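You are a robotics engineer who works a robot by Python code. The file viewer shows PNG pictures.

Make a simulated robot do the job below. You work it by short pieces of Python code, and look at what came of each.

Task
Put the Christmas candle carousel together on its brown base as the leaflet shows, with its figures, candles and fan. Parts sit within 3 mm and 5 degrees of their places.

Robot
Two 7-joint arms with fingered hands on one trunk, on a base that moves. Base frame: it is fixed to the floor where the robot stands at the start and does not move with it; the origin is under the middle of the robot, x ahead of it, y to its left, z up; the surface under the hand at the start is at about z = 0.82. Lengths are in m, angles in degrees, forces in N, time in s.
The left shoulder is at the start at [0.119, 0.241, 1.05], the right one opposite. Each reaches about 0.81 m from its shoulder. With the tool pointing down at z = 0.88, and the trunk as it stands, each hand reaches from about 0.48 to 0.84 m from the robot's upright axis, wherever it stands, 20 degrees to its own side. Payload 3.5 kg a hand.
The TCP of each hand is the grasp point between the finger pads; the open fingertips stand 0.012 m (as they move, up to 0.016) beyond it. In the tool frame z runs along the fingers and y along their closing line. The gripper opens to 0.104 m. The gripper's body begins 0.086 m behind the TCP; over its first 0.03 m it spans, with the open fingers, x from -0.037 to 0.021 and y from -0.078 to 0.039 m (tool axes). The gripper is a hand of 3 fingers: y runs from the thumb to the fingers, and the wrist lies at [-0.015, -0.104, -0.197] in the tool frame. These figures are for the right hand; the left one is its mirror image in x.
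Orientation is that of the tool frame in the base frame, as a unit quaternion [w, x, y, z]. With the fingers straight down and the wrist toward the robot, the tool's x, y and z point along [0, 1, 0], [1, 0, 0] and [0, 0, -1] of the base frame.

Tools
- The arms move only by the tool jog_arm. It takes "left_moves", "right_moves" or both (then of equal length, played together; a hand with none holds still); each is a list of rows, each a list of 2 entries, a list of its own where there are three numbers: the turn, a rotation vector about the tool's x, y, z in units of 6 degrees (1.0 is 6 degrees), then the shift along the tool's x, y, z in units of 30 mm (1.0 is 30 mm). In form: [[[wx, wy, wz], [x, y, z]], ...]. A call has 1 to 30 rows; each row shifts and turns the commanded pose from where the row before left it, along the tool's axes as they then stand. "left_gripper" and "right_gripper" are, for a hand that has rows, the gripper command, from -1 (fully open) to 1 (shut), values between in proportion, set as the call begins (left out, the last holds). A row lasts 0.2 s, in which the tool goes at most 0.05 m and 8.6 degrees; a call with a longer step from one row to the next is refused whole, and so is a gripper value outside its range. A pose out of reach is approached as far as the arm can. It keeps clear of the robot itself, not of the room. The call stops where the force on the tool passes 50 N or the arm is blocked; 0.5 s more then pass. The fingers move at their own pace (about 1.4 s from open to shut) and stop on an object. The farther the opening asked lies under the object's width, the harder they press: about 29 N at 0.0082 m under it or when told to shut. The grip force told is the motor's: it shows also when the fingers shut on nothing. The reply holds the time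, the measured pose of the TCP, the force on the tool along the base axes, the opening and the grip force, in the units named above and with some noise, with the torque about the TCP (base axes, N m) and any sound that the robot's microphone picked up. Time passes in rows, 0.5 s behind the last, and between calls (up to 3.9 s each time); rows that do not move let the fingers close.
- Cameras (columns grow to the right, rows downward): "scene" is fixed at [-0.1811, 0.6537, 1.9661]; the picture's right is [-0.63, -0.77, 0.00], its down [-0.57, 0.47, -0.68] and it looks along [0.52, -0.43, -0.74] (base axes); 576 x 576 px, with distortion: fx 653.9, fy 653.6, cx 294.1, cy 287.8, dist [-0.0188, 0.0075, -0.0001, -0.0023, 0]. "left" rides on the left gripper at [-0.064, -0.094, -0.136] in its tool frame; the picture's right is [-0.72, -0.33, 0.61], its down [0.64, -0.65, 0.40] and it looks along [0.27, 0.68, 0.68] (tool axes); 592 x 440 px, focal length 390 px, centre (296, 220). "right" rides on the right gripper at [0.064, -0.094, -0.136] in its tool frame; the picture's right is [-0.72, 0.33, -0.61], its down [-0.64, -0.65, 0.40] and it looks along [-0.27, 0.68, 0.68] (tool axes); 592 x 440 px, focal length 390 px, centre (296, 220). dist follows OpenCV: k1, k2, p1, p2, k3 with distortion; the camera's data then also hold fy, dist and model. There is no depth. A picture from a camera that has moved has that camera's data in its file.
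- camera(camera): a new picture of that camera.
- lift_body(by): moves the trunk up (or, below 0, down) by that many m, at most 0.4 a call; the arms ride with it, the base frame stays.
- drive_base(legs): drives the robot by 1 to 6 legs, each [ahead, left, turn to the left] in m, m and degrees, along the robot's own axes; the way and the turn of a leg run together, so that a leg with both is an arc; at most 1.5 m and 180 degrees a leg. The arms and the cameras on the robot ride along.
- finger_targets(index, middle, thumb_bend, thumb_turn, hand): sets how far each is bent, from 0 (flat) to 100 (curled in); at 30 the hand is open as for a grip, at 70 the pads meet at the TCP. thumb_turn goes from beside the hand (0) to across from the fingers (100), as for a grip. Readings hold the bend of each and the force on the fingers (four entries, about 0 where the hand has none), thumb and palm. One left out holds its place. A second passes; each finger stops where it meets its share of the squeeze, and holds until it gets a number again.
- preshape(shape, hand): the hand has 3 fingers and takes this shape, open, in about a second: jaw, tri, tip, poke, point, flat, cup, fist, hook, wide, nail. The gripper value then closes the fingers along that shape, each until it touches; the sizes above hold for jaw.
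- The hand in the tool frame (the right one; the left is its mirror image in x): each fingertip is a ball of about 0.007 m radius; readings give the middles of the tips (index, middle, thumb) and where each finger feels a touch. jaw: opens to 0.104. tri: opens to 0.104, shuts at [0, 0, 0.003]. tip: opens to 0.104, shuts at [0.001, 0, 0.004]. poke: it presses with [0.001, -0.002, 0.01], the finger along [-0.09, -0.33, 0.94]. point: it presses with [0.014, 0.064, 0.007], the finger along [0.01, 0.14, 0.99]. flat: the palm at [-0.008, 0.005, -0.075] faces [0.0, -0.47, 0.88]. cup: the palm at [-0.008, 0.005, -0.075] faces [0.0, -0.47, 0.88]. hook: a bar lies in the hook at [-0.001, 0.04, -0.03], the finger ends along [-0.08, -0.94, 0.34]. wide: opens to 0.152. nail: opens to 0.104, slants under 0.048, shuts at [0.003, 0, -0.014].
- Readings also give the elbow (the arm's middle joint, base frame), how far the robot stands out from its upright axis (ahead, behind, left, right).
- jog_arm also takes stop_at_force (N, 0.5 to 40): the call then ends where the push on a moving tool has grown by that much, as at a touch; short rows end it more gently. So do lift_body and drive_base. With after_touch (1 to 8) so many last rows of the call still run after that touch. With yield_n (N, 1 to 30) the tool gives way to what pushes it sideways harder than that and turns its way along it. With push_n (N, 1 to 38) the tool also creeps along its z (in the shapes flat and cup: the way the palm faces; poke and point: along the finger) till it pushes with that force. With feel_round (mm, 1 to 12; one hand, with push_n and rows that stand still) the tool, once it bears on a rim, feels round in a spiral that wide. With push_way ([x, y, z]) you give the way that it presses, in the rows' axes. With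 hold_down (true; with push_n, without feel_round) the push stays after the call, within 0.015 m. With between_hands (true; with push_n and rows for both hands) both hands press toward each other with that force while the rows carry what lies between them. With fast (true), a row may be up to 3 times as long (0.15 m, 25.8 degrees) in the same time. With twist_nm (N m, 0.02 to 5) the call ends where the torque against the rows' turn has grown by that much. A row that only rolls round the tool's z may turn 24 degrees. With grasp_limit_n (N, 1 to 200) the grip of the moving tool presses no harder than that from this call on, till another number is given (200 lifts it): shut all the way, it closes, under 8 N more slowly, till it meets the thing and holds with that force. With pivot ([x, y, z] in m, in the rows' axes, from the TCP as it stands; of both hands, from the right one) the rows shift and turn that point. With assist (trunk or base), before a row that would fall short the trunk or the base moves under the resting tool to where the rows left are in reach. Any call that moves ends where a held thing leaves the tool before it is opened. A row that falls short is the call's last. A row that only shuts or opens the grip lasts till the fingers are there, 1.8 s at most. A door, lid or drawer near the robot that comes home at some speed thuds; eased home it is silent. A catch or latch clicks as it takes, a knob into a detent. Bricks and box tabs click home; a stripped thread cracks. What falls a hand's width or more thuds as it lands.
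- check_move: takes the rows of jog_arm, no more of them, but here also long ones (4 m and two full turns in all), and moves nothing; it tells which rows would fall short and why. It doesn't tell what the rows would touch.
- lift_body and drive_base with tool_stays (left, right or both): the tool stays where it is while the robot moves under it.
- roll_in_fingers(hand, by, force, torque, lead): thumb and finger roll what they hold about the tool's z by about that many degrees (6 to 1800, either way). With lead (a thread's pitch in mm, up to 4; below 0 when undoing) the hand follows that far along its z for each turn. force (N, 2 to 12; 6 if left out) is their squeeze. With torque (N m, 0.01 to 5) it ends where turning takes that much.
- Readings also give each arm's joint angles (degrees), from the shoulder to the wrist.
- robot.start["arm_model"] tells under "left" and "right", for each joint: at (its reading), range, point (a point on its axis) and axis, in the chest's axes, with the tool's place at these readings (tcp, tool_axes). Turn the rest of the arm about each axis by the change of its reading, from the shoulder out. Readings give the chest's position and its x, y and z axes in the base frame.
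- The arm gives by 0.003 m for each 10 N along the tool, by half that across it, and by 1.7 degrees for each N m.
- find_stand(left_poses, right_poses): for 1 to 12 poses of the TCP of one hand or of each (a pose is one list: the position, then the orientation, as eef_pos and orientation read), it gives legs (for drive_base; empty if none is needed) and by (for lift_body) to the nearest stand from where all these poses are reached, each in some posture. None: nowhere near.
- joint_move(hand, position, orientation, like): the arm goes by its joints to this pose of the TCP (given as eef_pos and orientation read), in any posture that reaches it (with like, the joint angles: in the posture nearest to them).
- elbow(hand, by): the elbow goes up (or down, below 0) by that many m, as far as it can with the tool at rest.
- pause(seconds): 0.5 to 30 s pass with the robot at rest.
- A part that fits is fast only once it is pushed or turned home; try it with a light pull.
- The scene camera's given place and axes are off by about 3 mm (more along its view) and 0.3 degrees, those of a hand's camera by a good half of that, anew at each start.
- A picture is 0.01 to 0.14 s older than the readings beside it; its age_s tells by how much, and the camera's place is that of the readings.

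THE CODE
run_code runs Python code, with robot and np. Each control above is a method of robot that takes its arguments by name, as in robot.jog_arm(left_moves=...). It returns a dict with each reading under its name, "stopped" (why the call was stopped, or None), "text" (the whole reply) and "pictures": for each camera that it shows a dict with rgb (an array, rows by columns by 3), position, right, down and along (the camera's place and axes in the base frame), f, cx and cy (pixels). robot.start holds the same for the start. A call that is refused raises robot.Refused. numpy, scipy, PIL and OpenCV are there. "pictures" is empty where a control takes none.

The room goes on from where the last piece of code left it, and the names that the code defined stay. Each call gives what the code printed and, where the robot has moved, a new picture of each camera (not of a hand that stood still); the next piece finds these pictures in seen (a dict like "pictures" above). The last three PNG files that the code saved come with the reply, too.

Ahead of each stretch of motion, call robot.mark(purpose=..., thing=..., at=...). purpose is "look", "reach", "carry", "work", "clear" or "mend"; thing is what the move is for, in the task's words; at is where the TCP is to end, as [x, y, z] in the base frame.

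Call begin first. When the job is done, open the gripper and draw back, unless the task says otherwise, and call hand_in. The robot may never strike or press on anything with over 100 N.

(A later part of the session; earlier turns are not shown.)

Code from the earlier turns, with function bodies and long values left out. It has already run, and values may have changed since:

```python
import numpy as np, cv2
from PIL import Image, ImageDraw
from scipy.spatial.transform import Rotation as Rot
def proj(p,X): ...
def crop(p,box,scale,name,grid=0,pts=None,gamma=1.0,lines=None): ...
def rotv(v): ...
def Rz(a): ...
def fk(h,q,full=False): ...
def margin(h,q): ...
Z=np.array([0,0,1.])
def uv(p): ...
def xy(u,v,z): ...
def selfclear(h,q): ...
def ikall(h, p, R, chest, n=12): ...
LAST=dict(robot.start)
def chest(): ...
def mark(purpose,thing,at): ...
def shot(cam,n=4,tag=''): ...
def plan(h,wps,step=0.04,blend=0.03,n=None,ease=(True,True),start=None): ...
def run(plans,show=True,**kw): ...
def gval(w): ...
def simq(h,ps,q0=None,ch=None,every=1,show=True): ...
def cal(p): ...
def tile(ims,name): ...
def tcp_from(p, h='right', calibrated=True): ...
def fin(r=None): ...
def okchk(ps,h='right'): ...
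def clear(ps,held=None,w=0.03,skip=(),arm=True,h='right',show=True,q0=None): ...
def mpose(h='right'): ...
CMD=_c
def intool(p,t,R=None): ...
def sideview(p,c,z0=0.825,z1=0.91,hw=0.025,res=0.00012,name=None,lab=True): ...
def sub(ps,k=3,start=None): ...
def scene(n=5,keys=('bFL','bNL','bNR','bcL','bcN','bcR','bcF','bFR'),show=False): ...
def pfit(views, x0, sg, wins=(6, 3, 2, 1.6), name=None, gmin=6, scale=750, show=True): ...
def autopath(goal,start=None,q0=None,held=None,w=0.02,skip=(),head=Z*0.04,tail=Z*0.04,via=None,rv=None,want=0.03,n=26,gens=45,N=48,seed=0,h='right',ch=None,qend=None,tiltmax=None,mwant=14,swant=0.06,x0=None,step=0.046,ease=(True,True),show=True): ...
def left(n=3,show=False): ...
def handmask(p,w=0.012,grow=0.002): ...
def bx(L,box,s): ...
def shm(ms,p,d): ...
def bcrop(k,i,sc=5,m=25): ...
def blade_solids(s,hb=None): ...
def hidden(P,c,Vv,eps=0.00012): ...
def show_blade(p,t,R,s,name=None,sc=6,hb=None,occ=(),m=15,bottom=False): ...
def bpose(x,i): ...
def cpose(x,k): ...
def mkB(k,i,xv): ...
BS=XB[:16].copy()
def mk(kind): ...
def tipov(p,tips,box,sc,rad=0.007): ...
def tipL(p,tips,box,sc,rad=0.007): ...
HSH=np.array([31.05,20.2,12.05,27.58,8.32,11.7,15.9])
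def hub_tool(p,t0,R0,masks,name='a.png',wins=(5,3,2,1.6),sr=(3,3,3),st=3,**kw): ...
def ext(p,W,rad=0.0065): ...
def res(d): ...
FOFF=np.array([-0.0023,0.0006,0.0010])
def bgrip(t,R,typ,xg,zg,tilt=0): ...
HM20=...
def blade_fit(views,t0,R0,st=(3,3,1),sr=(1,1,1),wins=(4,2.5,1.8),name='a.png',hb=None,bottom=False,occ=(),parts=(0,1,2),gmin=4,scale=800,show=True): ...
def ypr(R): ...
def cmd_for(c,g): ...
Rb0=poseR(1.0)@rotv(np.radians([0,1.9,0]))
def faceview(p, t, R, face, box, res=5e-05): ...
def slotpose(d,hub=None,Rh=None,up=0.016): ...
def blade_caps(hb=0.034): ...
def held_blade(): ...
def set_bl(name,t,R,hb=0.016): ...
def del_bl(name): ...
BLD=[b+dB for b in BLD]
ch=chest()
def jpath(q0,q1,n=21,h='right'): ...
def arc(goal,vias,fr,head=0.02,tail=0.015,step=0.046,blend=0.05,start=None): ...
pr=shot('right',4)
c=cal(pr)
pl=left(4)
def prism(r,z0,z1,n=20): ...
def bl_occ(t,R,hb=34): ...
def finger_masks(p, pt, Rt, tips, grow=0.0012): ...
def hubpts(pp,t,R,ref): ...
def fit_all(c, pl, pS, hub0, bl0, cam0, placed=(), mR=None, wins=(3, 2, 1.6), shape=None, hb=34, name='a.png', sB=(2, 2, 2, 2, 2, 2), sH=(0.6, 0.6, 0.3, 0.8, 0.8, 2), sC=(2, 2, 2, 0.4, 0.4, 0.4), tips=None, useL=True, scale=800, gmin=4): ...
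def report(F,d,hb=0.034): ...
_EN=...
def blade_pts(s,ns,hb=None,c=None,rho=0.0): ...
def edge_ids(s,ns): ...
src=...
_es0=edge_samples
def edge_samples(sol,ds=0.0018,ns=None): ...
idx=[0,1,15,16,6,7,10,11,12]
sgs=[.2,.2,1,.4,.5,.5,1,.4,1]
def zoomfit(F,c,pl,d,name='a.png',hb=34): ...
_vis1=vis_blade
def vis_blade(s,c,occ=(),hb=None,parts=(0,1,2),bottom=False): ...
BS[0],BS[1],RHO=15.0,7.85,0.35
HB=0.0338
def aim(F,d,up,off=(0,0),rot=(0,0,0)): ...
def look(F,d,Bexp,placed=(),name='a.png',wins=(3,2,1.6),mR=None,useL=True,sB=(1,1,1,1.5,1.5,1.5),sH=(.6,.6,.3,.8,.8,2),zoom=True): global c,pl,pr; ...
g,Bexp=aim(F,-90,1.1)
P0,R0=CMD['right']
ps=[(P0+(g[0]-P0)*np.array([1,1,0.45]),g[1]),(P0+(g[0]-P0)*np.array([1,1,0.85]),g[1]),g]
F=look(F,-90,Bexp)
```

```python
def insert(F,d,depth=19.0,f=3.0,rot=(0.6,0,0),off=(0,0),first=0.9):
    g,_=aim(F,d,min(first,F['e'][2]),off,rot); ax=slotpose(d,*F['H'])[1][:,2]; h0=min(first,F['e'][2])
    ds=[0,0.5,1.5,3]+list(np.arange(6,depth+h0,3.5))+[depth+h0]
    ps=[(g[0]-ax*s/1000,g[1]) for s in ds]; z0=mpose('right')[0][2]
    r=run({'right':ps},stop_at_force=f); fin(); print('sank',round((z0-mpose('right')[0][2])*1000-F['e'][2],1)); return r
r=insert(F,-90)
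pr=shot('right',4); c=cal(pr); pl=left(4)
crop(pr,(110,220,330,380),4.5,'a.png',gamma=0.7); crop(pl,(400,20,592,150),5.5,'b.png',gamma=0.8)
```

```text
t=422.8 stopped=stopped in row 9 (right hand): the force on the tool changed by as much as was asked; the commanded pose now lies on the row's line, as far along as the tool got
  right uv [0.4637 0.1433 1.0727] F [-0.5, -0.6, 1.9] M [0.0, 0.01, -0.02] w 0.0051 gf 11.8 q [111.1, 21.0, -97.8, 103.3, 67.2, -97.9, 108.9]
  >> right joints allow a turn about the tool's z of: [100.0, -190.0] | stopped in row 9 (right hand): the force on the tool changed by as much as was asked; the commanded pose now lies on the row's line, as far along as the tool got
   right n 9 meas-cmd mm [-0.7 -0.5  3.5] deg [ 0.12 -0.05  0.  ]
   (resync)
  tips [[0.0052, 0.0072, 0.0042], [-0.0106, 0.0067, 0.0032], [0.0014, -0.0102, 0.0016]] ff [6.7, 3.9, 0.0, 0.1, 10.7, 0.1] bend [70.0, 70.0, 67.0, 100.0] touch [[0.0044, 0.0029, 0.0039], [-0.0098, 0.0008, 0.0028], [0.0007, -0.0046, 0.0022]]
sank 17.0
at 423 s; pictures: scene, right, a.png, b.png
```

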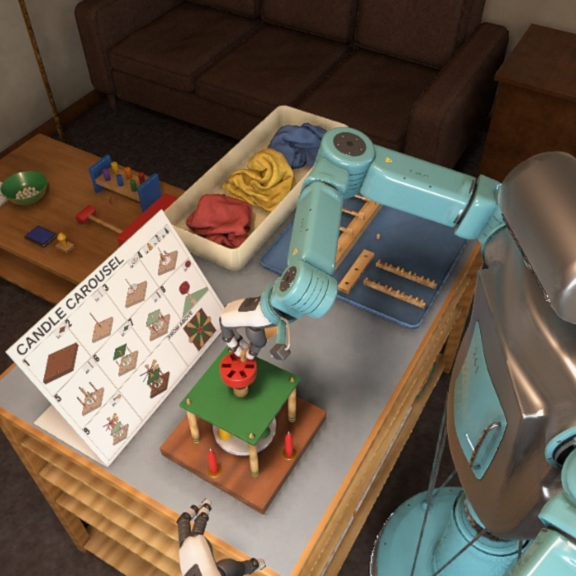

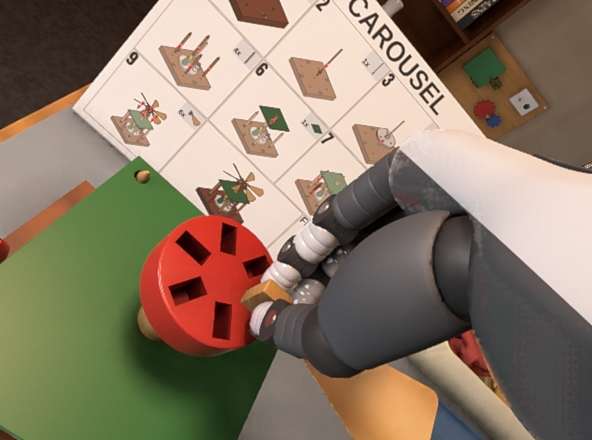

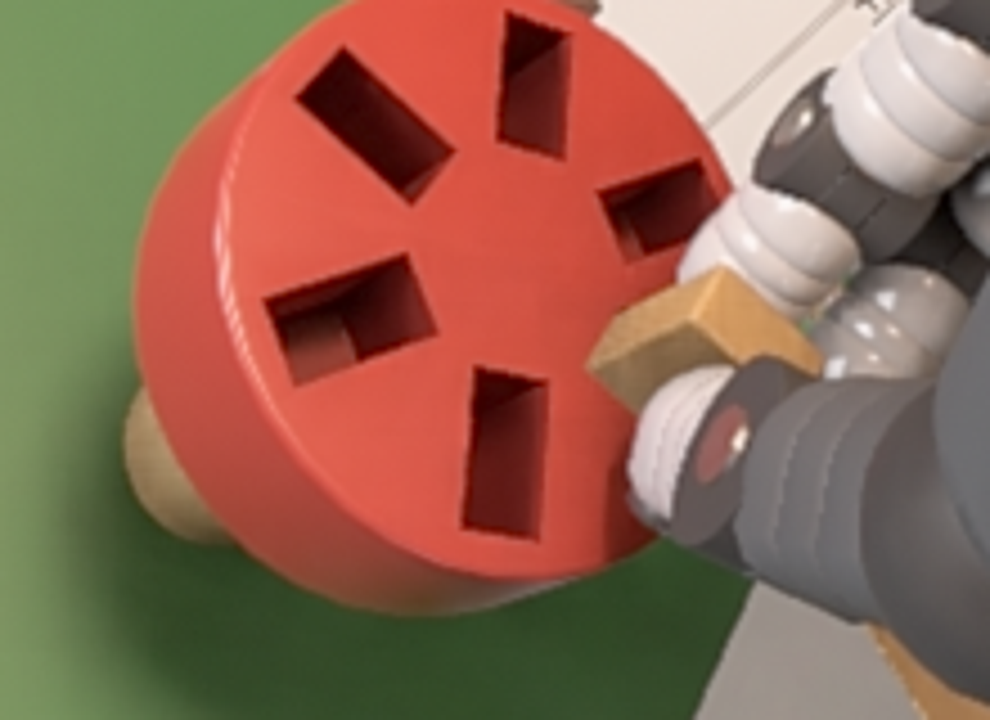

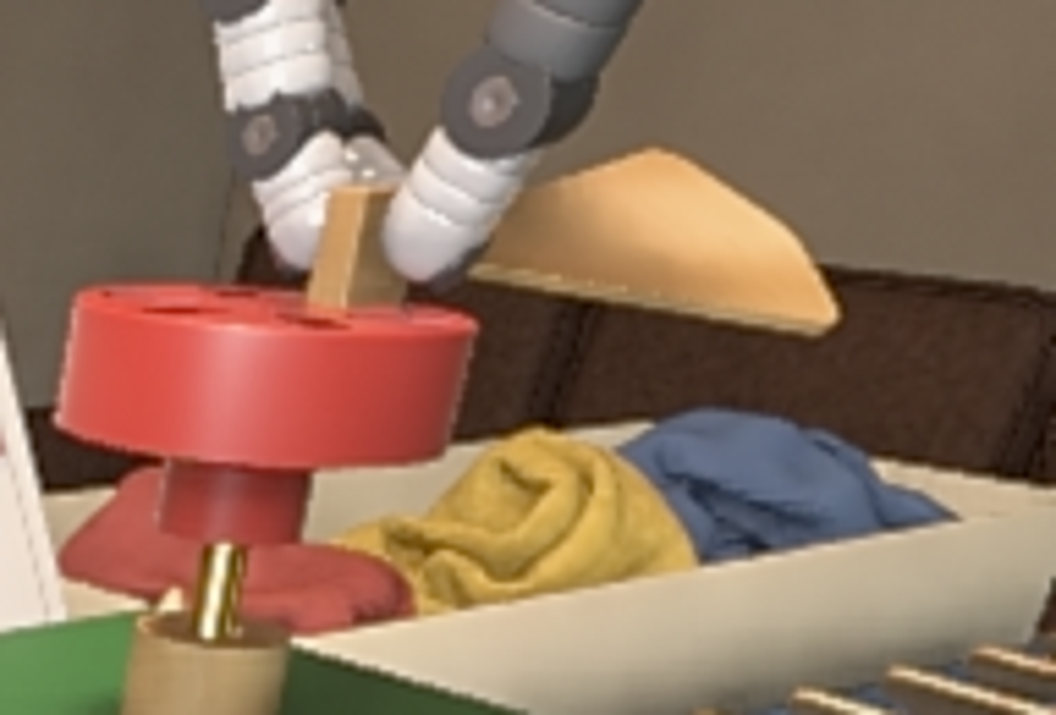

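```python
F0=F
F=look(F0,-90,None,zoom=False,sH=(.6,.6,.3,1,1,4))
im=sideview(pl,F['B'][0],1.03,1.09,0.03,0.00008,'a.png')
```

```text
pfit med 0.21 n [237]
  pfit med 0.18 n [234, 158]
hub [0.4641 0.1643 1.0581] [-1.16  0.41  1.06] cam [-0.53  0.13 -0.    0.4   0.39  0.32]
tenon end in slot frame (out,ccw,up) [ -0.2    0.68 -15.62] yaw/pitch/roll [0.53 0.29 1.92] sd [0.29 0.33 0.17 0.12 0.29 0.11]
in hand [ 4.1  -1.55 -4.33] [-3.9   2.12  0.36]
at 423 s; pictures: b.png, a.png
```

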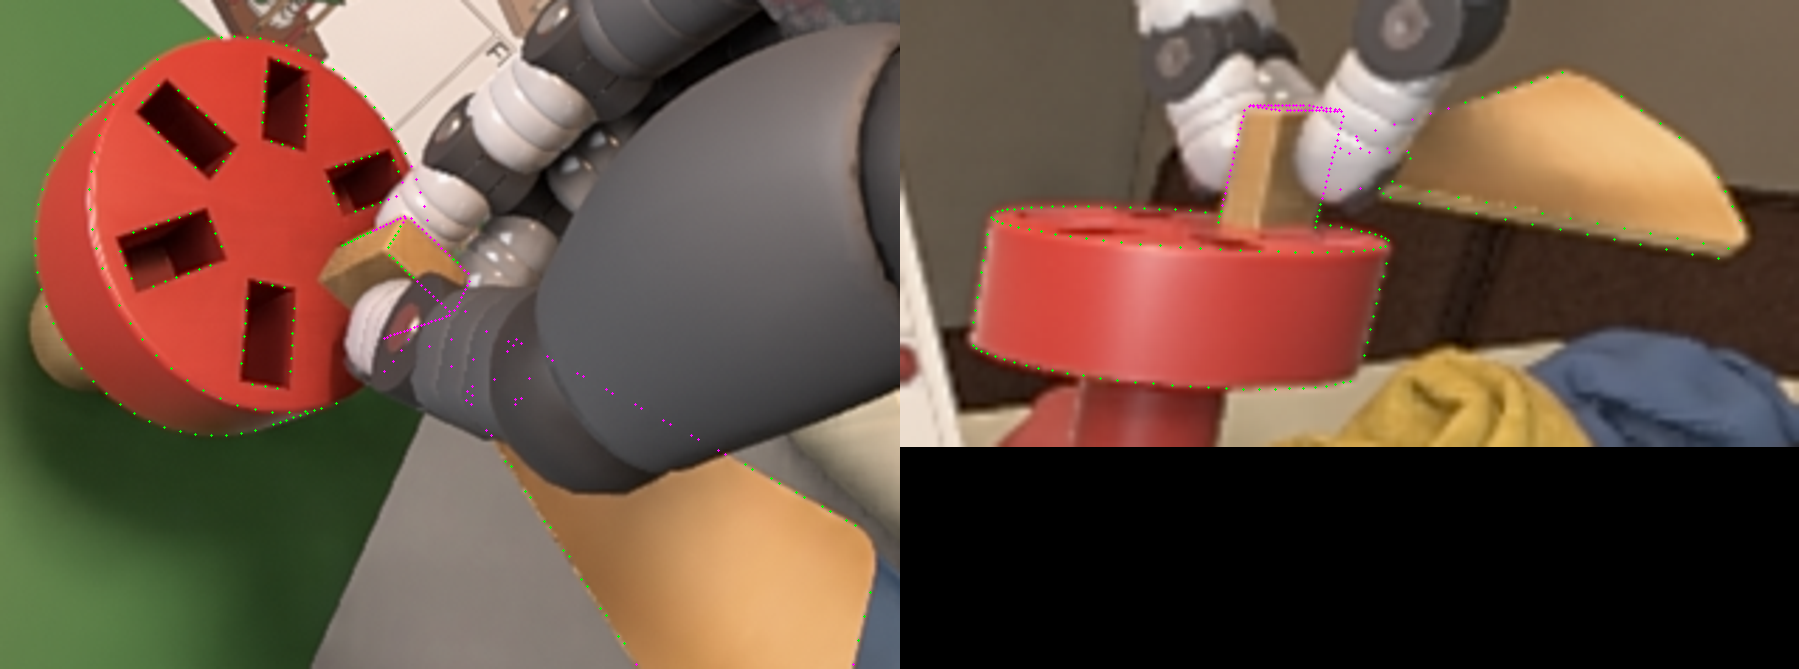

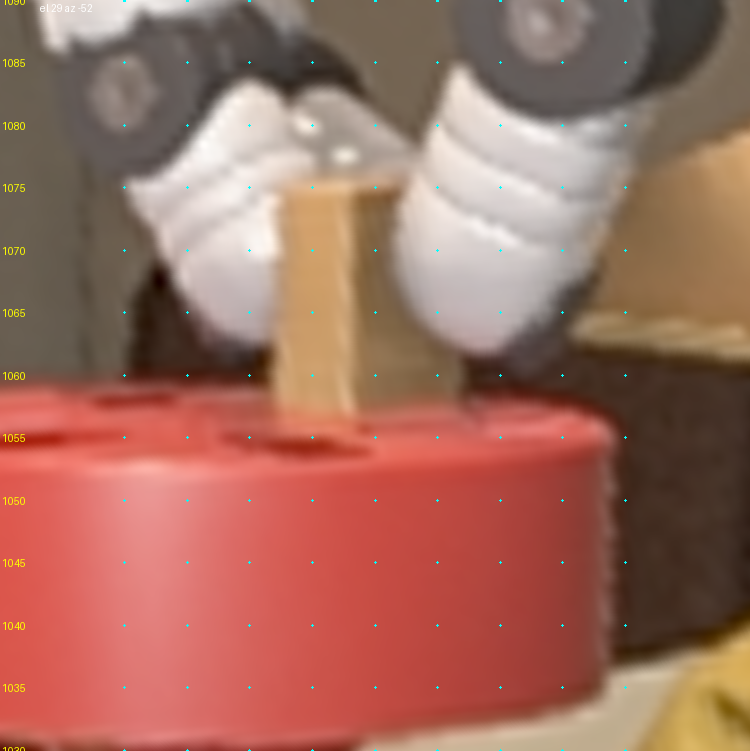

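```python
y=F['cam']; Q=rotv(np.radians(xy(*y[3:]))); Hc=(F['H'][0]+xy(*y[:3])/1000,Q@F['H'][1])
ts,Rs=slotpose(150,*Hc,up=0)
tile([faceview(c,ts,Rs,('x',-7.77),(-8,8,-24,3),0.00004)],'a.png')
```

```text
at 423 s; pictures: a.png
```

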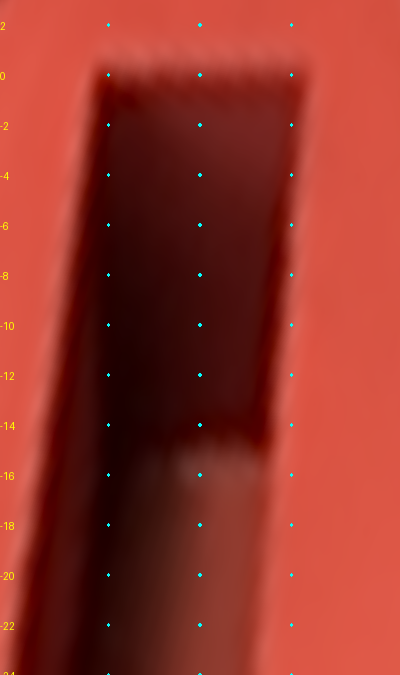

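```python
def release(w=0.019,up=0.028):
    p0,R0=CMD['right']
    ps=[(p0,R0),(p0+Z*0.0007,R0),(p0+Z*0.004,R0),(p0+Z*0.014,R0),(p0+Z*up,R0)]
    mark('clear','blade',ps[-1][0]); r=run({'right':ps},right_gripper=gval(w)); fin(); return r
r=release()
pr=shot('right',4); c=cal(pr); pl=left(4); pS=scene(5)
def survey(F,PL,dirs,name='a.png',mR=None,useR=True,sH=(.6,.6,.3,1,1,4),wins=(4,2.5,1.8),hand=True,gmin=4):
    # hub and all seated blades (each with its own play) from left, scene and right pictures
    th0,Rh0=F['H']; cam0=F['cam']; n=len(PL); s=np.r_[BS,RHO]; s[15]=18
    def un(x):
        H=(th0+xy(*x[:3])/1000,rotv(np.radians(xy(*x[3:6])))@Rh0); Bs=[]
        for i,d in enumerate(dirs):
            y=x[12+6*i:18+6*i]; ts,Rs=slotpose(d,*H,up=0); Rb=Rs@Rot.from_euler('ZYX',y[3:],degrees=True).as_matrix()
            Bs.append((ts+Rs@(y[:3]/1000-Z*0.0078)+Rb[:,2]*(HB-0.0078),Rb))
        return H,Bs
    def tocam(x,P,T): y=cam0+x[6:12]; Q=rotv(np.radians(xy(*y[3:]))); return (P-th0)@Q.T+th0+xy(*y[:3])/1000,T@Q.T
    x=np.r_[np.zeros(12),np.ravel(PL)]; H,Bs=un(x); pt,Rt=tcp_from(c); pt=pt-xy(*cam0[:3])/1000; Vs=[]
    hubS=prism(HSH[0]/1000,-HSH[1]/1000,0)@H[1].T+H[0]
    for kind,p in (('R',c if useR else None),('L',pl),('S',pS)):
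        if p is None: continue
        cp=p['position']; ms=(HM20 if mR is None else mR) if kind=='R' else (finger_masks(p,pt,Rt,LAST['right_fingertips'])+(handmask(p,0.02,0.005) if kind=='S' else []) if hand else [])
        ref=H[1].T@(cp-H[0]); P,T=hubpts(p,*H,ref); okH=np.ones(len(P),bool); oks=[]
        for B in Bs:
            for o in bl_occ(*B,18): okH&=~hidden(P,cp,o,-0.0007)
        for i,B in enumerate(Bs):
            cb=B[1].T@(cp-B[0]); ok,ns=vis_blade(s[:16],cb,[(hubS-B[0])@B[1]]); P,T=blade_pts(s,ns); P=P@B[1].T+B[0]
            for j,B2 in enumerate(Bs):
                if j!=i:
                    for o in bl_occ(*B2,18): ok&=~hidden(P,cp,o,-0.0007)
            if kind=='S': ok&=edge_ids(s,ns)[:,0]==2
            Pb,Tb=blade_pts(s,ns,c=cb,rho=RHO); oks.append((Pb[ok],Tb[ok]))
        def fn(x,pp,kind=kind,ref=ref,okH=okH,oks=oks):
            H,Bs=un(x); P1,T1=hubpts(pp,*H,ref); P=np.vstack([P1[okH]]+[o[0]@B[1].T+B[0] for o,B in zip(oks,Bs)]); T=np.vstack([T1[okH]]+[o[1]@B[1].T for o,B in zip(oks,Bs)])
            if kind=='R': P,T=tocam(x,P,T)
            return pp,P,T
        Vs.append((p,fn,ms))
    x,sd=pfit(Vs,x,np.r_[sH,[1.5,1.5,1.5,.4,.4,.4],[.3,.3,1,1.5,1.5,1.5]*n],wins=wins,name=name,gmin=gmin,scale=640)
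    H,Bs=un(x); G=dict(F); G['H']=H; G['cam']=cam0+x[6:12]; PL2=x[12:].reshape(-1,6)
    print('hub',uv(H[0]).round(4),ypr(H[1]).round(2),'cam',G['cam'].round(2))
    for d,y in zip(dirs,PL2): print(' blade',d,'out,ccw,up',y[:3].round(2),'yaw,pitch,roll',y[3:].round(2))
    return G,PL2,Bs
G,PL,PB=survey(F,[[0,0,0,0,1.5,0]],[-90])
```

```text
t=425.1 stopped=None
  right uv [0.4637 0.1429 1.1001] F [0.0, -1.0, -0.3] M [-0.02, 0.01, 0.0] w 0.0198 gf 0.1 q [113.4, 20.8, -95.4, 101.8, 69.6, -99.8, 106.5]
  >> right joints allow a turn about the tool's z of: [100.0, -180.0]
   right n 5 meas-cmd mm [0.2 0.8 0. ] deg [ 0.15 -0.05 -0.02]
  tips [[0.0061, 0.0153, 0.004], [-0.0094, 0.0162, 0.0033], [-0.0003, -0.0166, 0.0027]] ff [0.1, 0.0, 0.0, 0.1, 0.0, 0.0] bend [63.0, 63.0, 62.0, 100.0] touch None
  pfit med 0.17 n [272, 250, 206]
hub [0.4643 0.1624 1.0581] [-0.94  0.43  1.51] cam [-0.89 -0.17 -0.67  0.31  0.27  0.1 ]
 blade -90 out,ccw,up [-0.42 -0.04  0.29] yaw,pitch,roll [0.54 2.73 0.93]
at 425 s; pictures: scene, right, a.png
```

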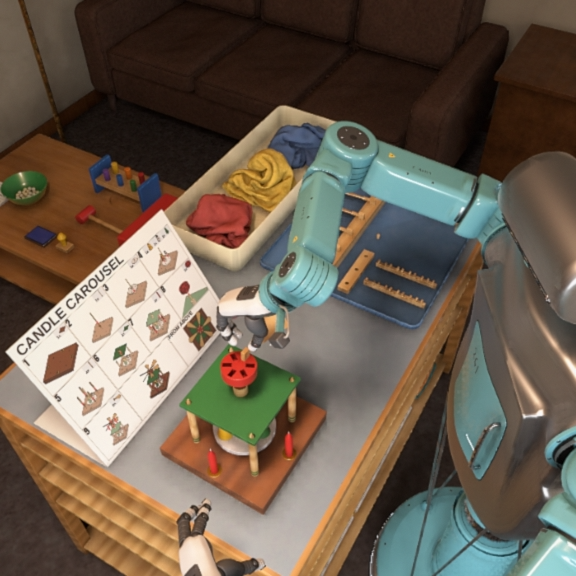

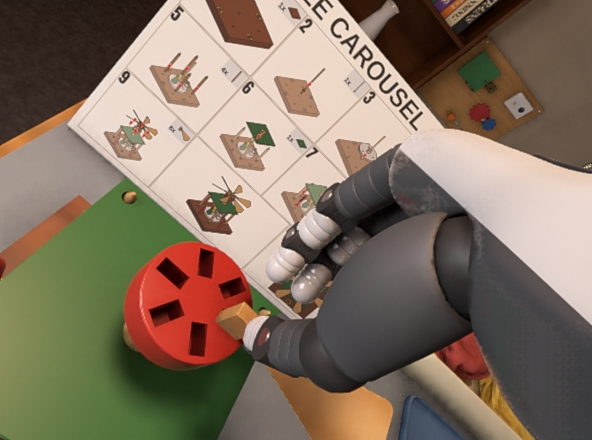

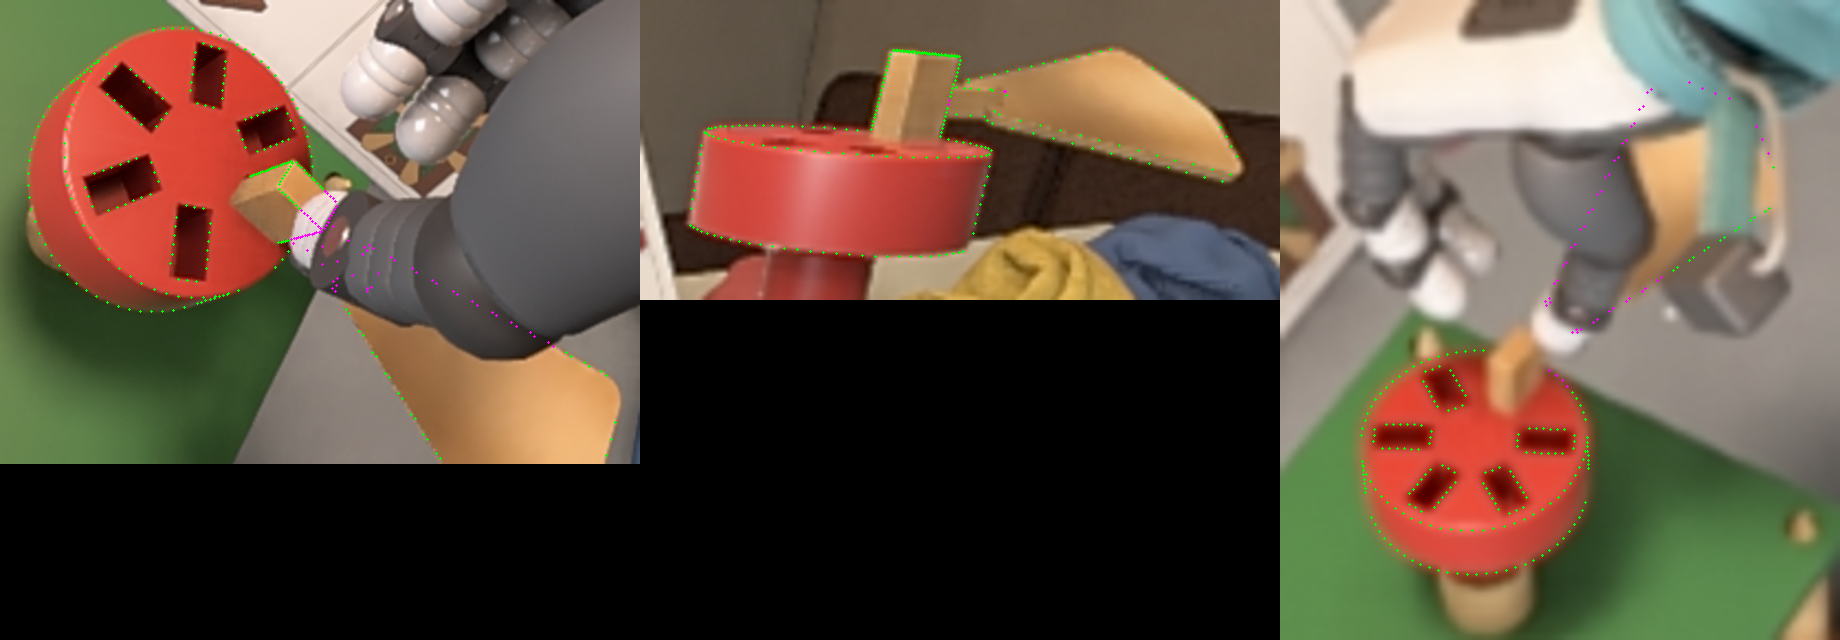

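```python
dirs=[-90]; set_bl('f0',*PB[0],hb=0.018); HUBP,HUBR=G['H']
def plan_reach(i,typ,xg,zg,via,qend,tilt=0,up=0.024,**kw):
    gB=bgrip(BLD[i],Rb0,typ,xg,zg,tilt); hov=(gB[0]+Z*up,gB[1])
    k=dict(w=0.02,head=Z*0.02,tail=Z*0.03,via=via,qend=np.array(qend,float),j2max=66,gens=40,want=0.025); k.update(kw)
    ps=autopath(hov,**k); print(okchk(ps)); clear(sub(ps),None,0.02); simq('right',ps,every=2); return gB,ps
gB,ps=plan_reach(1,'P',4,-7,[xy(0.49,0.03,1.11),xy(0.51,-0.09,1.02),xy(0.54,-0.25,0.94)],[-22,67,27,75,109,-79,-89])
```

```text
autopath cost 15.9 rows 17 clear 8 self 110 margin 17 err 0.0000 len 0.68 qend [  58.   95.  -83.   75.  145.  -63. -102.]
True
clear: hand-bl1 8@50, hand-bl1k 14@50, hand-f0 16@0, hand-f0k 19@0, hand-bl1s 19@50, hand-brack 24@50
0 [0.473 0.134 1.112] [114.  24. -94. 102.  71. -99. 102.] err 0.000 self 0.106 elbow [ 0.44 -0.16  1.31]
2 [0.531 0.077 1.113] [113.  39. -92. 100.  76. -89.  78.] err 0.000 self 0.132 elbow [ 0.46 -0.24  1.29]
4 [0.584 0.021 1.101] [109.  48. -89.  88.  87. -82.  48.] err 0.000 self 0.145 elbow [ 0.45 -0.28  1.27]
6 [ 0.606 -0.046  1.056] [101.  59. -87.  85.  96. -74.  20.] err 0.000 self 0.159 elbow [ 0.44 -0.34  1.24]
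8 [ 0.624 -0.119  1.009] [ 92.  65. -85.  74. 109. -72. -13.] err 0.000 self 0.165 elbow [ 0.43 -0.37  1.21]
10 [ 0.636 -0.195  0.962] [ 84.  65. -83.  56. 122. -79. -48.] err 0.000 self 0.165 elbow [ 0.43 -0.37  1.19]
12 [ 0.632 -0.275  0.923] [ 77.  62. -82.  33. 128. -91. -80.] err 0.000 self 0.162 elbow [ 0.43 -0.36  1.17]
14 [ 0.583 -0.346  0.907] [ 64.  84. -80.  60. 137. -77. -94.] err 0.000 self 0.178 elbow [ 0.36 -0.45  1.19]
16 [ 0.55  -0.362  0.89 ] [  58.   95.  -84.   75.  145.  -63. -102.] err 0.000 self 0.180 elbow [ 0.33 -0.48  1.22]
at 425 s; pictures: scene
```

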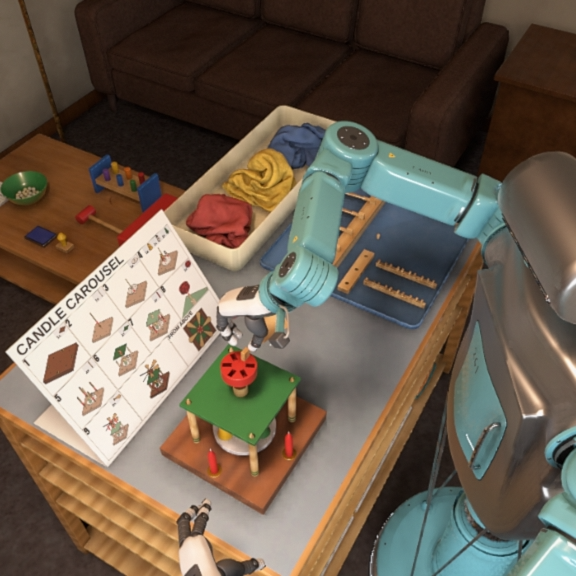

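```python
def arc2(start,goal,vias,fr,head=0.02,tail=0.015,step=0.046,blend=0.05,long=False):
    p0,R0=start; rv=Rot.from_matrix(goal[1]@R0.T).as_rotvec()
    if long: rv=rv*(1-2*np.pi/np.linalg.norm(rv))
    wps=[(p0+Z*head,R0)]+[(v,rotv(rv*f)@R0) for v,f in zip(vias,fr)]+[(goal[0]+Z*tail,goal[1]),goal]
    return plan('right',wps,step=step,blend=blend,start=start)
def qsum(tag,ps,q0):
    Q=np.array(simq('right',ps,q0=q0,show=False)); mg=np.array([margin('right',q) for q in Q]); err=max(np.linalg.norm(ch[0]+ch[1]@fk('right',q)[0]-p) for q,(p,R) in zip(Q,ps))
    print(tag,'n',len(ps),'J2max',Q[:,1].max().round(),'dq',np.abs(np.diff(np.vstack([q0,Q]),axis=0)).max().round(),'margin',mg.min().round(),'J%d'%(mg.min(0).argmin()+1),'minJ6',np.abs(Q[:,5]).min().round(),'err %.4f'%err,'self %.3f'%min(selfclear('right',q) for q in Q),Q[-1].round()); return Q[-1]
ch=chest(); q=np.array(LAST['right_joint angles'],float); st=CMD['right']
for i,typ,d in [(1,'P',-30),(2,'P',30),(3,'M',-150),(4,'M',150),(5,'M',90)]:
    g=bgrip(BLD[i],Rb0,typ,4 if typ=='P' else 2.5,-7); hv=(g[0]+Z*0.024,g[1]); uu=uv(g[0])
    vi=[xy(0.49,0.02,1.11),xy(0.53,uu[1]+0.14,0.955)]
    ps=arc2(st,hv,vi,(0.2,0.8)); q=qsum('to %d'%i,ps,q); st=hv
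    g=bgrip(*slotpose(d,up=0.041),typ,4 if typ=='P' else 2.5,-7)
    ps=arc2(st,g,vi[::-1],(0.2,0.8)); q=qsum('  to hub %d'%d,ps,q); st=g
```

```text
to 1 n 16 J2max 101.0 dq 22.0 margin 12.0 J4 minJ6 48.0 err 0.0002 self 0.102 [ 101.   95. -121.   75.  138.  -65.  -98.]
  to hub -30 n 15 J2max 99.0 dq 14.0 margin 23.0 J4 minJ6 53.0 err 0.0001 self 0.130 [113.  38. -98. 105.  77. -60.  47.]
to 2 n 17 J2max 104.0 dq 13.0 margin 19.0 J3 minJ6 56.0 err 0.0001 self 0.130 [ 104.   94. -128.   59.  145.  -75. -111.]
  to hub 30 n 17 J2max 101.0 dq 10.0 margin 23.0 J3 minJ6 64.0 err 0.0002 self 0.116 [110.  29. -99.  73. 130. -64. -50.]
to 3 n 22 J2max 84.0 dq 29.0 margin 0.0 J3 minJ6 66.0 err 0.1476 self 0.116 [ 123.   84. -147.  110.   53. -103. -172.]
  to hub -150 n 22 J2max 84.0 dq 40.0 margin 0.0 J3 minJ6 52.0 err 0.1546 self 0.119 [ 122.   32. -115.   88.  140.  -52.  -49.]
to 4 n 22 J2max 146.0 dq 202.0 margin 0.0 J1 minJ6 16.0 err 0.1583 self 0.119 [ -66.  144.  -52.   83.   13.   16. -118.]
  to hub 150 n 22 J2max 147.0 dq 73.0 margin 0.0 J1 minJ6 9.0 err 0.0017 self 0.117 [ -66.  147.   82.  107. -106.   62. -124.]
to 5 n 22 J2max 147.0 dq 12.0 margin 0.0 J2 minJ6 64.0 err 0.0002 self 0.121 [ -57.   76.   46.   69. -128.   76.  -80.]
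  to hub 90 n 21 J2max 147.0 dq 25.0 margin 0.0 J1 minJ6 79.0 err 0.1637 self 0.122 [ -66.  147.   82.  112. -111.   88.  -66.]
at 425 s; pictures: none, as the robot has not moved
```

```python
def fam(g,n=12):
    for sw,q in ikall('right',g[0],g[1],ch,n):
        if q[0]>-60 and q[1]<120 and q[5]<0 or (q[5]>0 and q[1]<120): print('   sw %4.0f'%sw,q.round(0),'m %.0f'%margin('right',q).min(),'self %.3f'%selfclear('right',q))
for i in (1,3,5):
    print('M',i); fam(bgrip(BLD[i],Rb0,'M',2.5,-7))
for d in (90,150,-150):
    print('hub M',d); fam(bgrip(*slotpose(d,up=0.03),'M',2.5,-7))
```

```text
M 1
   sw  -30 [ 36.  -2.  52. 101. -60. -96.  52.] m 19 self 0.042
   sw  -30 [  36.   -2.   52.  101.  120.   96. -128.] m 19 self 0.042
   sw  -15 [  28.    5.   42.  101.  -49. -106.   59.] m 9 self 0.053
   sw  -15 [  28.    5.   42.  101.  131.  106. -121.] m 9 self 0.053
   sw    0 [  21.   14.   33.  101.  -37. -114.   68.] m 1 self 0.071
   sw    0 [  21.   14.   33.  101.  143.  114. -112.] m 1 self 0.071
   sw   75 [   9.   67.  -13.  101.   40. -112.  132.] m 3 self 0.167
   sw   75 [   9.   67.  -13.  101. -140.  112.  -48.] m 3 self 0.167
   sw   90 [  25.   78.  -38.  101.   52. -104.  140.] m 11 self 0.175
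   sw   90 [  25.   78.  -38.  101. -128.  104.  -40.] m 11 self 0.175
   sw  105 [  85.   81. -108.  101.   62.  -94.  147.] m 21 self 0.176
   sw  105 [  85.   81. -108.  101. -118.   94.  -33.] m 21 self 0.176
   sw  120 [-56. 106.  24. 101.  71. -83. 152.] m 10 self 0.172
   sw  120 [ -56.  106.   24.  101. -109.   83.  -28.] m 10 self 0.172
   sw  135 [-48. 117.   7. 101.  80. -71. 155.] m 17 self 0.163
   sw  135 [ -48.  117.    7.  101. -100.   71.  -25.] m 18 self 0.163
M 3
   sw  -30 [ 37.  13.  66.  91. -52. -87.  41.] m 28 self 0.079
   sw  -30 [  37.   13.   66.   91.  128.   87. -139.] m 28 self 0.079
   sw  -15 [ 28.  18.  58.  91. -42. -95.  49.] m 20 self 0.084
   sw  -15 [  28.   18.   58.   91.  138.   95. -131.] m 20 self 0.084
   sw    0 [  19.   24.   50.   91.  -30. -102.   58.] m 13 self 0.095
   sw    0 [  19.   24.   50.   91.  150.  102. -122.] m 13 self 0.095
   sw   15 [  10.   31.   43.   91.  -17. -106.   68.] m 9 self 0.110
   sw   15 [  10.   31.   43.   91.  163.  106. -112.] m 1 self 0.110
   sw   30 [   2.   39.   37.   91.   -4. -108.   79.] m 7 self 0.126
   sw   45 [  -5.   47.   31.   91.   10. -108.   91.] m 7 self 0.142
   sw   60 [ -13.   56.   26.   91.   23. -104.  102.] m 11 self 0.156
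   sw   60 [ -13.   56.   26.   91. -157.  104.  -78.] m 7 self 0.156
   sw   75 [-22.  66.  23.  91.  35. -99. 112.] m 16 self 0.167
   sw   75 [ -22.   66.   23.   91. -145.   99.  -68.] m 16 self 0.167
   sw   90 [-35.  75.  24.  91.  46. -92. 120.] m 23 self 0.175
   sw   90 [ -35.   75.   24.   91. -134.   92.  -60.] m 23 self 0.175
   sw  105 [ 113.   96. -135.   91.   56.  -83.  127.] m 12 self 0.179
   sw  105 [ 113.   96. -135.   91. -124.   83.  -53.] m 12 self 0.179
   sw  120 [  6.  97. -40.  91.  65. -74. 133.] m 39 self 0.179
   sw  120 [   6.   97.  -40.   91. -115.   74.  -47.] m 41 self 0.179
   sw  135 [-21. 106. -23.  91.  74. -63. 137.] m 35 self 0.174
   sw  135 [ -21.  106.  -23.   91. -106.   63.  -43.] m 41 self 0.174
M 5
   sw  -30 [ 37.  34.  77.  66. -47. -75.  37.] m 40 self 0.123
   sw  -30 [  37.   34.   77.   66.  133.   75. -143.] m 29 self 0.123
   sw  -15 [ 28.  36.  69.  66. -36. -81.  44.] m 34 self 0.124
   sw  -15 [  28.   36.   69.   66.  144.   81. -136.] m 20 self 0.124
   sw    0 [ 19.  39.  62.  66. -24. -85.  51.] m 30 self 0.129
   sw    0 [  19.   39.   62.   66.  156.   85. -129.] m 8 self 0.129
   sw   15 [ 10.  43.  55.  66. -12. -88.  59.] m 27 self 0.136
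   sw   30 [  1.  48.  49.  66.  -0. -89.  68.] m 26 self 0.145
   sw   45 [ -8.  54.  43.  66.  12. -88.  76.] m 27 self 0.153
   sw   60 [-17.  60.  38.  66.  24. -85.  84.] m 30 self 0.161
   sw   60 [ -17.   60.   38.   66. -156.   85.  -96.] m 8 self 0.161
   sw   75 [-28.  66.  34.  66.  35. -81.  92.] m 34 self 0.168
   sw   75 [ -28.   66.   34.   66. -145.   81.  -88.] m 19 self 0.168
   sw   75 [ 152.  114. -146.   66.   35.  -81.   92.] m 1 self 0.168
   sw   75 [ 152.  114. -146.   66. -145.   81.  -88.] m 1 self 0.168
   sw   90 [-40.  73.  33.  66.  46. -76.  98.] m 26 self 0.174
   sw   90 [ -40.   73.   33.   66. -134.   76.  -82.] m 26 self 0.174
   sw   90 [ 140.  107. -147.   66.   46.  -76.   98.] m 0 self 0.174
   sw   90 [ 140.  107. -147.   66. -134.   76.  -82.] m 0 self 0.174
   sw  105 [-59.  79.  39.  66.  57. -69. 104.] m 7 self 0.178
   sw  105 [ -59.   79.   39.   66. -123.   69.  -76.] m 7 self 0.178
   sw  105 [ 121.  101. -141.   66.   57.  -69.  104.] m 6 self 0.178
   sw  105 [ 121.  101. -141.   66. -123.   69.  -76.] m 6 self 0.178
   sw  120 [  75.   96. -108.   66.   68.  -61.  108.] m 39 self 0.179
   sw  120 [  75.   96. -108.   66. -112.   61.  -72.] m 39 self 0.179
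   sw  135 [  5.  98. -51.  66.  79. -53. 111.] m 49 self 0.179
   sw  135 [   5.   98.  -51.   66. -101.   53.  -69.] m 49 self 0.179
hub M 90
   sw   90 [ 100.   13.  -83.   91.   58. -108.  104.] m 7 self 0.092
   sw   90 [ 100.   13.  -83.   91. -122.  108.  -76.] m 7 self 0.092
   sw  105 [111.  13. -96.  91.  69. -98. 109.] m 17 self 0.088
   sw  105 [ 111.   13.  -96.   91. -111.   98.  -71.] m 17 self 0.088
   sw  120 [ 121.   11. -109.   91.   79.  -88.  112.] m 27 self 0.079
   sw  120 [ 121.   11. -109.   91. -101.   88.  -68.] m 27 self 0.079
   sw  135 [ 130.    6. -121.   91.   89.  -77.  113.] m 26 self 0.068
   sw  135 [ 130.    6. -121.   91.  -91.   77.  -67.] m 26 self 0.068
hub M 150
   sw   15 [  56.   -4.  -20.  107.   19. -115.    9.] m 0 self 0.050
   sw   15 [  56.   -4.  -20.  107. -161.  115. -171.] m 0 self 0.050
   sw   30 [  61.    7.  -30.  107.   32. -110.   21.] m 5 self 0.075
   sw   30 [  61.    7.  -30.  107. -148.  110. -159.] m 5 self 0.075
   sw   45 [  68.   16.  -41.  107.   43. -102.   31.] m 13 self 0.096
   sw   45 [  68.   16.  -41.  107. -137.  102. -149.] m 13 self 0.096
   sw   60 [ 77.  24. -53. 107.  52. -93.  40.] m 22 self 0.112
   sw   60 [  77.   24.  -53.  107. -128.   93. -140.] m 22 self 0.112
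   sw   75 [ 88.  30. -68. 107.  60. -82.  47.] m 33 self 0.122
   sw   75 [  88.   30.  -68.  107. -120.   82. -133.] m 33 self 0.122
   sw   90 [101.  33. -84. 107.  68. -71.  52.] m 37 self 0.125
   sw   90 [ 101.   33.  -84.  107. -112.   71. -128.] m 37 self 0.125
   sw  105 [ 115.   32. -101.  107.   74.  -59.   57.] m 37 self 0.120
   sw  105 [ 115.   32. -101.  107. -106.   59. -123.] m 37 self 0.120
   sw  120 [ 128.   28. -117.  107.   80.  -47.   60.] m 30 self 0.111
   sw  120 [ 128.   28. -117.  107. -100.   47. -120.] m 30 self 0.111
   sw  135 [ 138.   22. -131.  107.   87.  -35.   63.] m 16 self 0.097
   sw  135 [ 138.   22. -131.  107.  -93.   35. -117.] m 16 self 0.097
hub M -150
   sw   30 [  67.   13.  -26.   89.   73. -106.  -34.] m 9 self 0.091
   sw   30 [  67.   13.  -26.   89. -107.  106.  146.] m 9 self 0.091
   sw   45 [ 72.  22. -39.  89.  84. -95. -31.] m 20 self 0.108
   sw   45 [ 72.  22. -39.  89. -96.  95. 149.] m 20 self 0.108
   sw   60 [ 80.  29. -53.  89.  94. -84. -31.] m 31 self 0.120
   sw   60 [ 80.  29. -53.  89. -86.  84. 149.] m 23 self 0.120
   sw   75 [ 91.  33. -70.  89. 105. -74. -33.] m 41 self 0.127
   sw   75 [ 91.  33. -70.  89. -75.  74. 147.] m 25 self 0.127
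   sw   90 [103.  35. -88.  89. 117. -63. -37.] m 47 self 0.129
   sw   90 [103.  35. -88.  89. -63.  63. 143.] m 29 self 0.129
   sw  105 [ 115.   34. -106.   89.  131.  -54.  -44.] m 33 self 0.124
   sw  105 [ 115.   34. -106.   89.  -49.   54.  136.] m 36 self 0.124
   sw  120 [ 126.   30. -123.   89.  148.  -47.  -55.] m 16 self 0.114
   sw  120 [ 126.   30. -123.   89.  -32.   47.  125.] m 24 self 0.114
   sw  135 [ 134.   23. -138.   89.  -12.   43.  111.] m 9 self 0.102
at 425 s; pictures: none, as the robot has not moved
```

```python
def arc2(start,goal,vias,fr,head=0.02,tail=0.015,step=0.046,blend=0.05,sign=0):
    p0,R0=start; rv=Rot.from_matrix(goal[1]@R0.T).as_rotvec()
    if sign and np.sign(rv[2])!=sign:
        a=np.degrees(rv[2]); a=a+360*sign; Rres=(Rz(a)@R0); rr=Rot.from_matrix(goal[1]@Rres.T).as_rotvec(); Rf=lambda f:rotv(rr*f)@Rz(a*f)@R0
    else: Rf=lambda f:rotv(rv*f)@R0
    wps=[(p0+Z*head,R0)]+[(v,Rf(f)) for v,f in zip(vias,fr)]+[(goal[0]+Z*tail,goal[1]),goal]
    return plan('right',wps,step=step,blend=blend,start=start)
q=np.array(LAST['right_joint angles'],float); st=CMD['right']
for i,typ,d in [(1,'P',-30),(2,'P',30),(3,'M',-150),(4,'M',150),(5,'M',90)]:
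    g=bgrip(BLD[i],Rb0,typ,4 if typ=='P' else 2.5,-7); hv=(g[0]+Z*0.024,g[1]); uu=uv(g[0])
    vi=[xy(0.49,0.02,1.11),xy(0.53,uu[1]+0.14,0.955)]
    ps=arc2(st,hv,vi,(0.2,0.8),sign=-1 if typ=='M' else 0); q=qsum('to %d'%i,ps,q); st=hv
    g=bgrip(*slotpose(d,up=0.041),typ,4 if typ=='P' else 2.5,-7)
    ps=arc2(st,g,vi[::-1],(0.2,0.8),sign=1 if typ=='M' else 0); q=qsum('  to hub %d'%d,ps,q); st=g
```

```text
to 1 n 16 J2max 101.0 dq 22.0 margin 12.0 J4 minJ6 48.0 err 0.0002 self 0.102 [ 101.   95. -121.   75.  138.  -65.  -98.]
  to hub -30 n 15 J2max 99.0 dq 14.0 margin 23.0 J4 minJ6 53.0 err 0.0001 self 0.130 [113.  38. -98. 105.  77. -60.  47.]
to 2 n 17 J2max 104.0 dq 13.0 margin 19.0 J3 minJ6 56.0 err 0.0001 self 0.130 [ 104.   94. -128.   59.  145.  -75. -111.]
  to hub 30 n 17 J2max 101.0 dq 10.0 margin 23.0 J3 minJ6 64.0 err 0.0002 self 0.116 [110.  29. -99.  73. 130. -64. -50.]
to 3 n 30 J2max 111.0 dq 11.0 margin 0.0 J3 minJ6 48.0 err 0.0002 self 0.116 [ 140.  105. -147.   93.   47.  -95.  118.]
  to hub -150 n 30 J2max 110.0 dq 10.0 margin 4.0 J4 minJ6 49.0 err 0.0001 self 0.124 [ 114.   34. -103.   88.  129.  -57.  -43.]
to 4 n 30 J2max 126.0 dq 10.0 margin 3.0 J4 minJ6 47.0 err 0.0001 self 0.124 [ 155.  118. -143.   83.   30.  -96.   97.]
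  to hub 150 n 22 J2max 122.0 dq 10.0 margin 0.0 J3 minJ6 44.0 err 0.0001 self 0.107 [ 132.   27. -121.  107.   84.  -44.   59.]
to 5 n 22 J2max 130.0 dq 13.0 margin 0.0 J3 minJ6 46.0 err 0.0002 self 0.108 [ 162.  120. -137.   69.   22.  -89.   81.]
  to hub 90 n 21 J2max 127.0 dq 13.0 margin 0.0 J6 minJ6 82.0 err 0.0002 self 0.073 [ 128.    8. -116.   91.   86.  -82.  112.]
at 425 s; pictures: none, as the robot has not moved
```

```python
gB=bgrip(BLD[1],Rb0,'P',4,-7); hv=(gB[0]+Z*0.022,gB[1])
ps=arc2(CMD['right'],hv,[xy(0.52,0.03,1.11),xy(0.545,-0.23,0.955)],(0.25,0.85),head=0.012,tail=0.022,blend=0.04)
qsum('',ps,np.array(LAST['right_joint angles'],float)); print(okchk(ps)); clear(sub(ps)[3:-4],None,0.02,arm=False); clear(ps,None,0.02); _=simq('right',ps,every=2)
```

```text
n 15 J2max 99.0 dq 23.0 margin 16.0 J6 minJ6 49.0 err 0.0002 self 0.105 [  98.   95. -119.   75.  139.  -65.  -99.]
True
clear: hand-f0 22@0, hand-bl1 24@37, hand-f0k 27@0, hand-bl1k 28@37, hand-f0s 32@0, hand-bl1s 35@37
clear: hand-bl1 7@14, hand-bl1k 12@14, hand-bl1s 17@14, hand-f0 21@0, hand-brack 22@14, hand-f0k 26@0
0 [0.469 0.134 1.112] [114.  23. -95. 104.  70. -99. 104.] err 0.000 self 0.105 elbow [ 0.44 -0.16  1.31]
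2 [0.504 0.062 1.111] [115.  44. -94. 116.  68. -89.  85.] err 0.000 self 0.138 elbow [ 0.45 -0.26  1.29]
4 [ 0.524 -0.016  1.083] [112.  65. -95. 124.  68. -74.  61.] err 0.000 self 0.164 elbow [ 0.43 -0.37  1.26]
6 [ 0.532 -0.093  1.037] [107.  83. -98. 125.  76. -57.  28.] err 0.000 self 0.177 elbow [ 0.37 -0.44  1.23]
8 [ 0.539 -0.169  0.991] [ 103.   94. -102.  116.   97.  -49.  -15.] err 0.000 self 0.180 elbow [ 0.33 -0.48  1.21]
10 [ 0.546 -0.249  0.949] [ 100.   98. -107.  101.  119.  -54.  -57.] err 0.000 self 0.179 elbow [ 0.31 -0.49  1.21]
12 [ 0.549 -0.336  0.918] [ 100.   98. -113.   83.  132.  -64.  -86.] err 0.000 self 0.179 elbow [ 0.31 -0.49  1.21]
14 [ 0.55  -0.362  0.888] [  98.   95. -119.   75.  139.  -65.  -99.] err 0.000 self 0.179 elbow [ 0.32 -0.48  1.21]
at 425 s; pictures: scene
```

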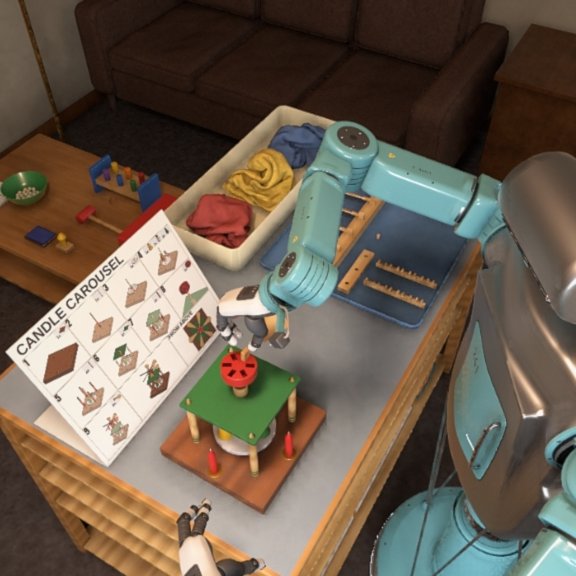

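```python
mark('reach','blade',gB[0])
r=run({'right':ps}); fin()
pr=shot('right',3); c=cal(pr)
tb,Rb=blade_fit([(c,HM20)],BLD[1],Rb0,st=(2,2,1.2),wins=(5,3,2,1.6),hb=15.5)
print('tool',((intool(c,tb)-FOFF)*1000).round(2))
```

```text
t=428.6 stopped=None
  right uv [ 0.5507 -0.3629  0.8871] F [0.2, -0.4, -0.5] M [0.0, 0.02, -0.01] w 0.0198 gf 0.0 q [96.5, 95.1, -117.6, 74.3, 139.7, -65.4, -99.3]
  >> right joints allow a turn about the tool's z of: [50.0, -100.0]
   right n 15 meas-cmd mm [ 0.2 -0.3 -0.3] deg [ 0.34 -0.01  0.17]
  tips [[0.0061, 0.0153, 0.004], [-0.0094, 0.0162, 0.0033], [-0.0003, -0.0166, 0.0027]] ff [0.0, 0.0, 0.0, 0.1, 0.0, 0.0] bend [63.0, 63.0, 62.0, 100.0] touch None
  pfit med 0.19 n [80]
blade [ 0.5485 -0.3613  0.8676] yaw/pitch/roll [ 1.68  1.97 -0.33] sd [0.22 0.45 0.71 0.59 0.21 0.21]
tool [ 4.5   1.47 18.42]
at 429 s; pictures: scene, right, a.png
```

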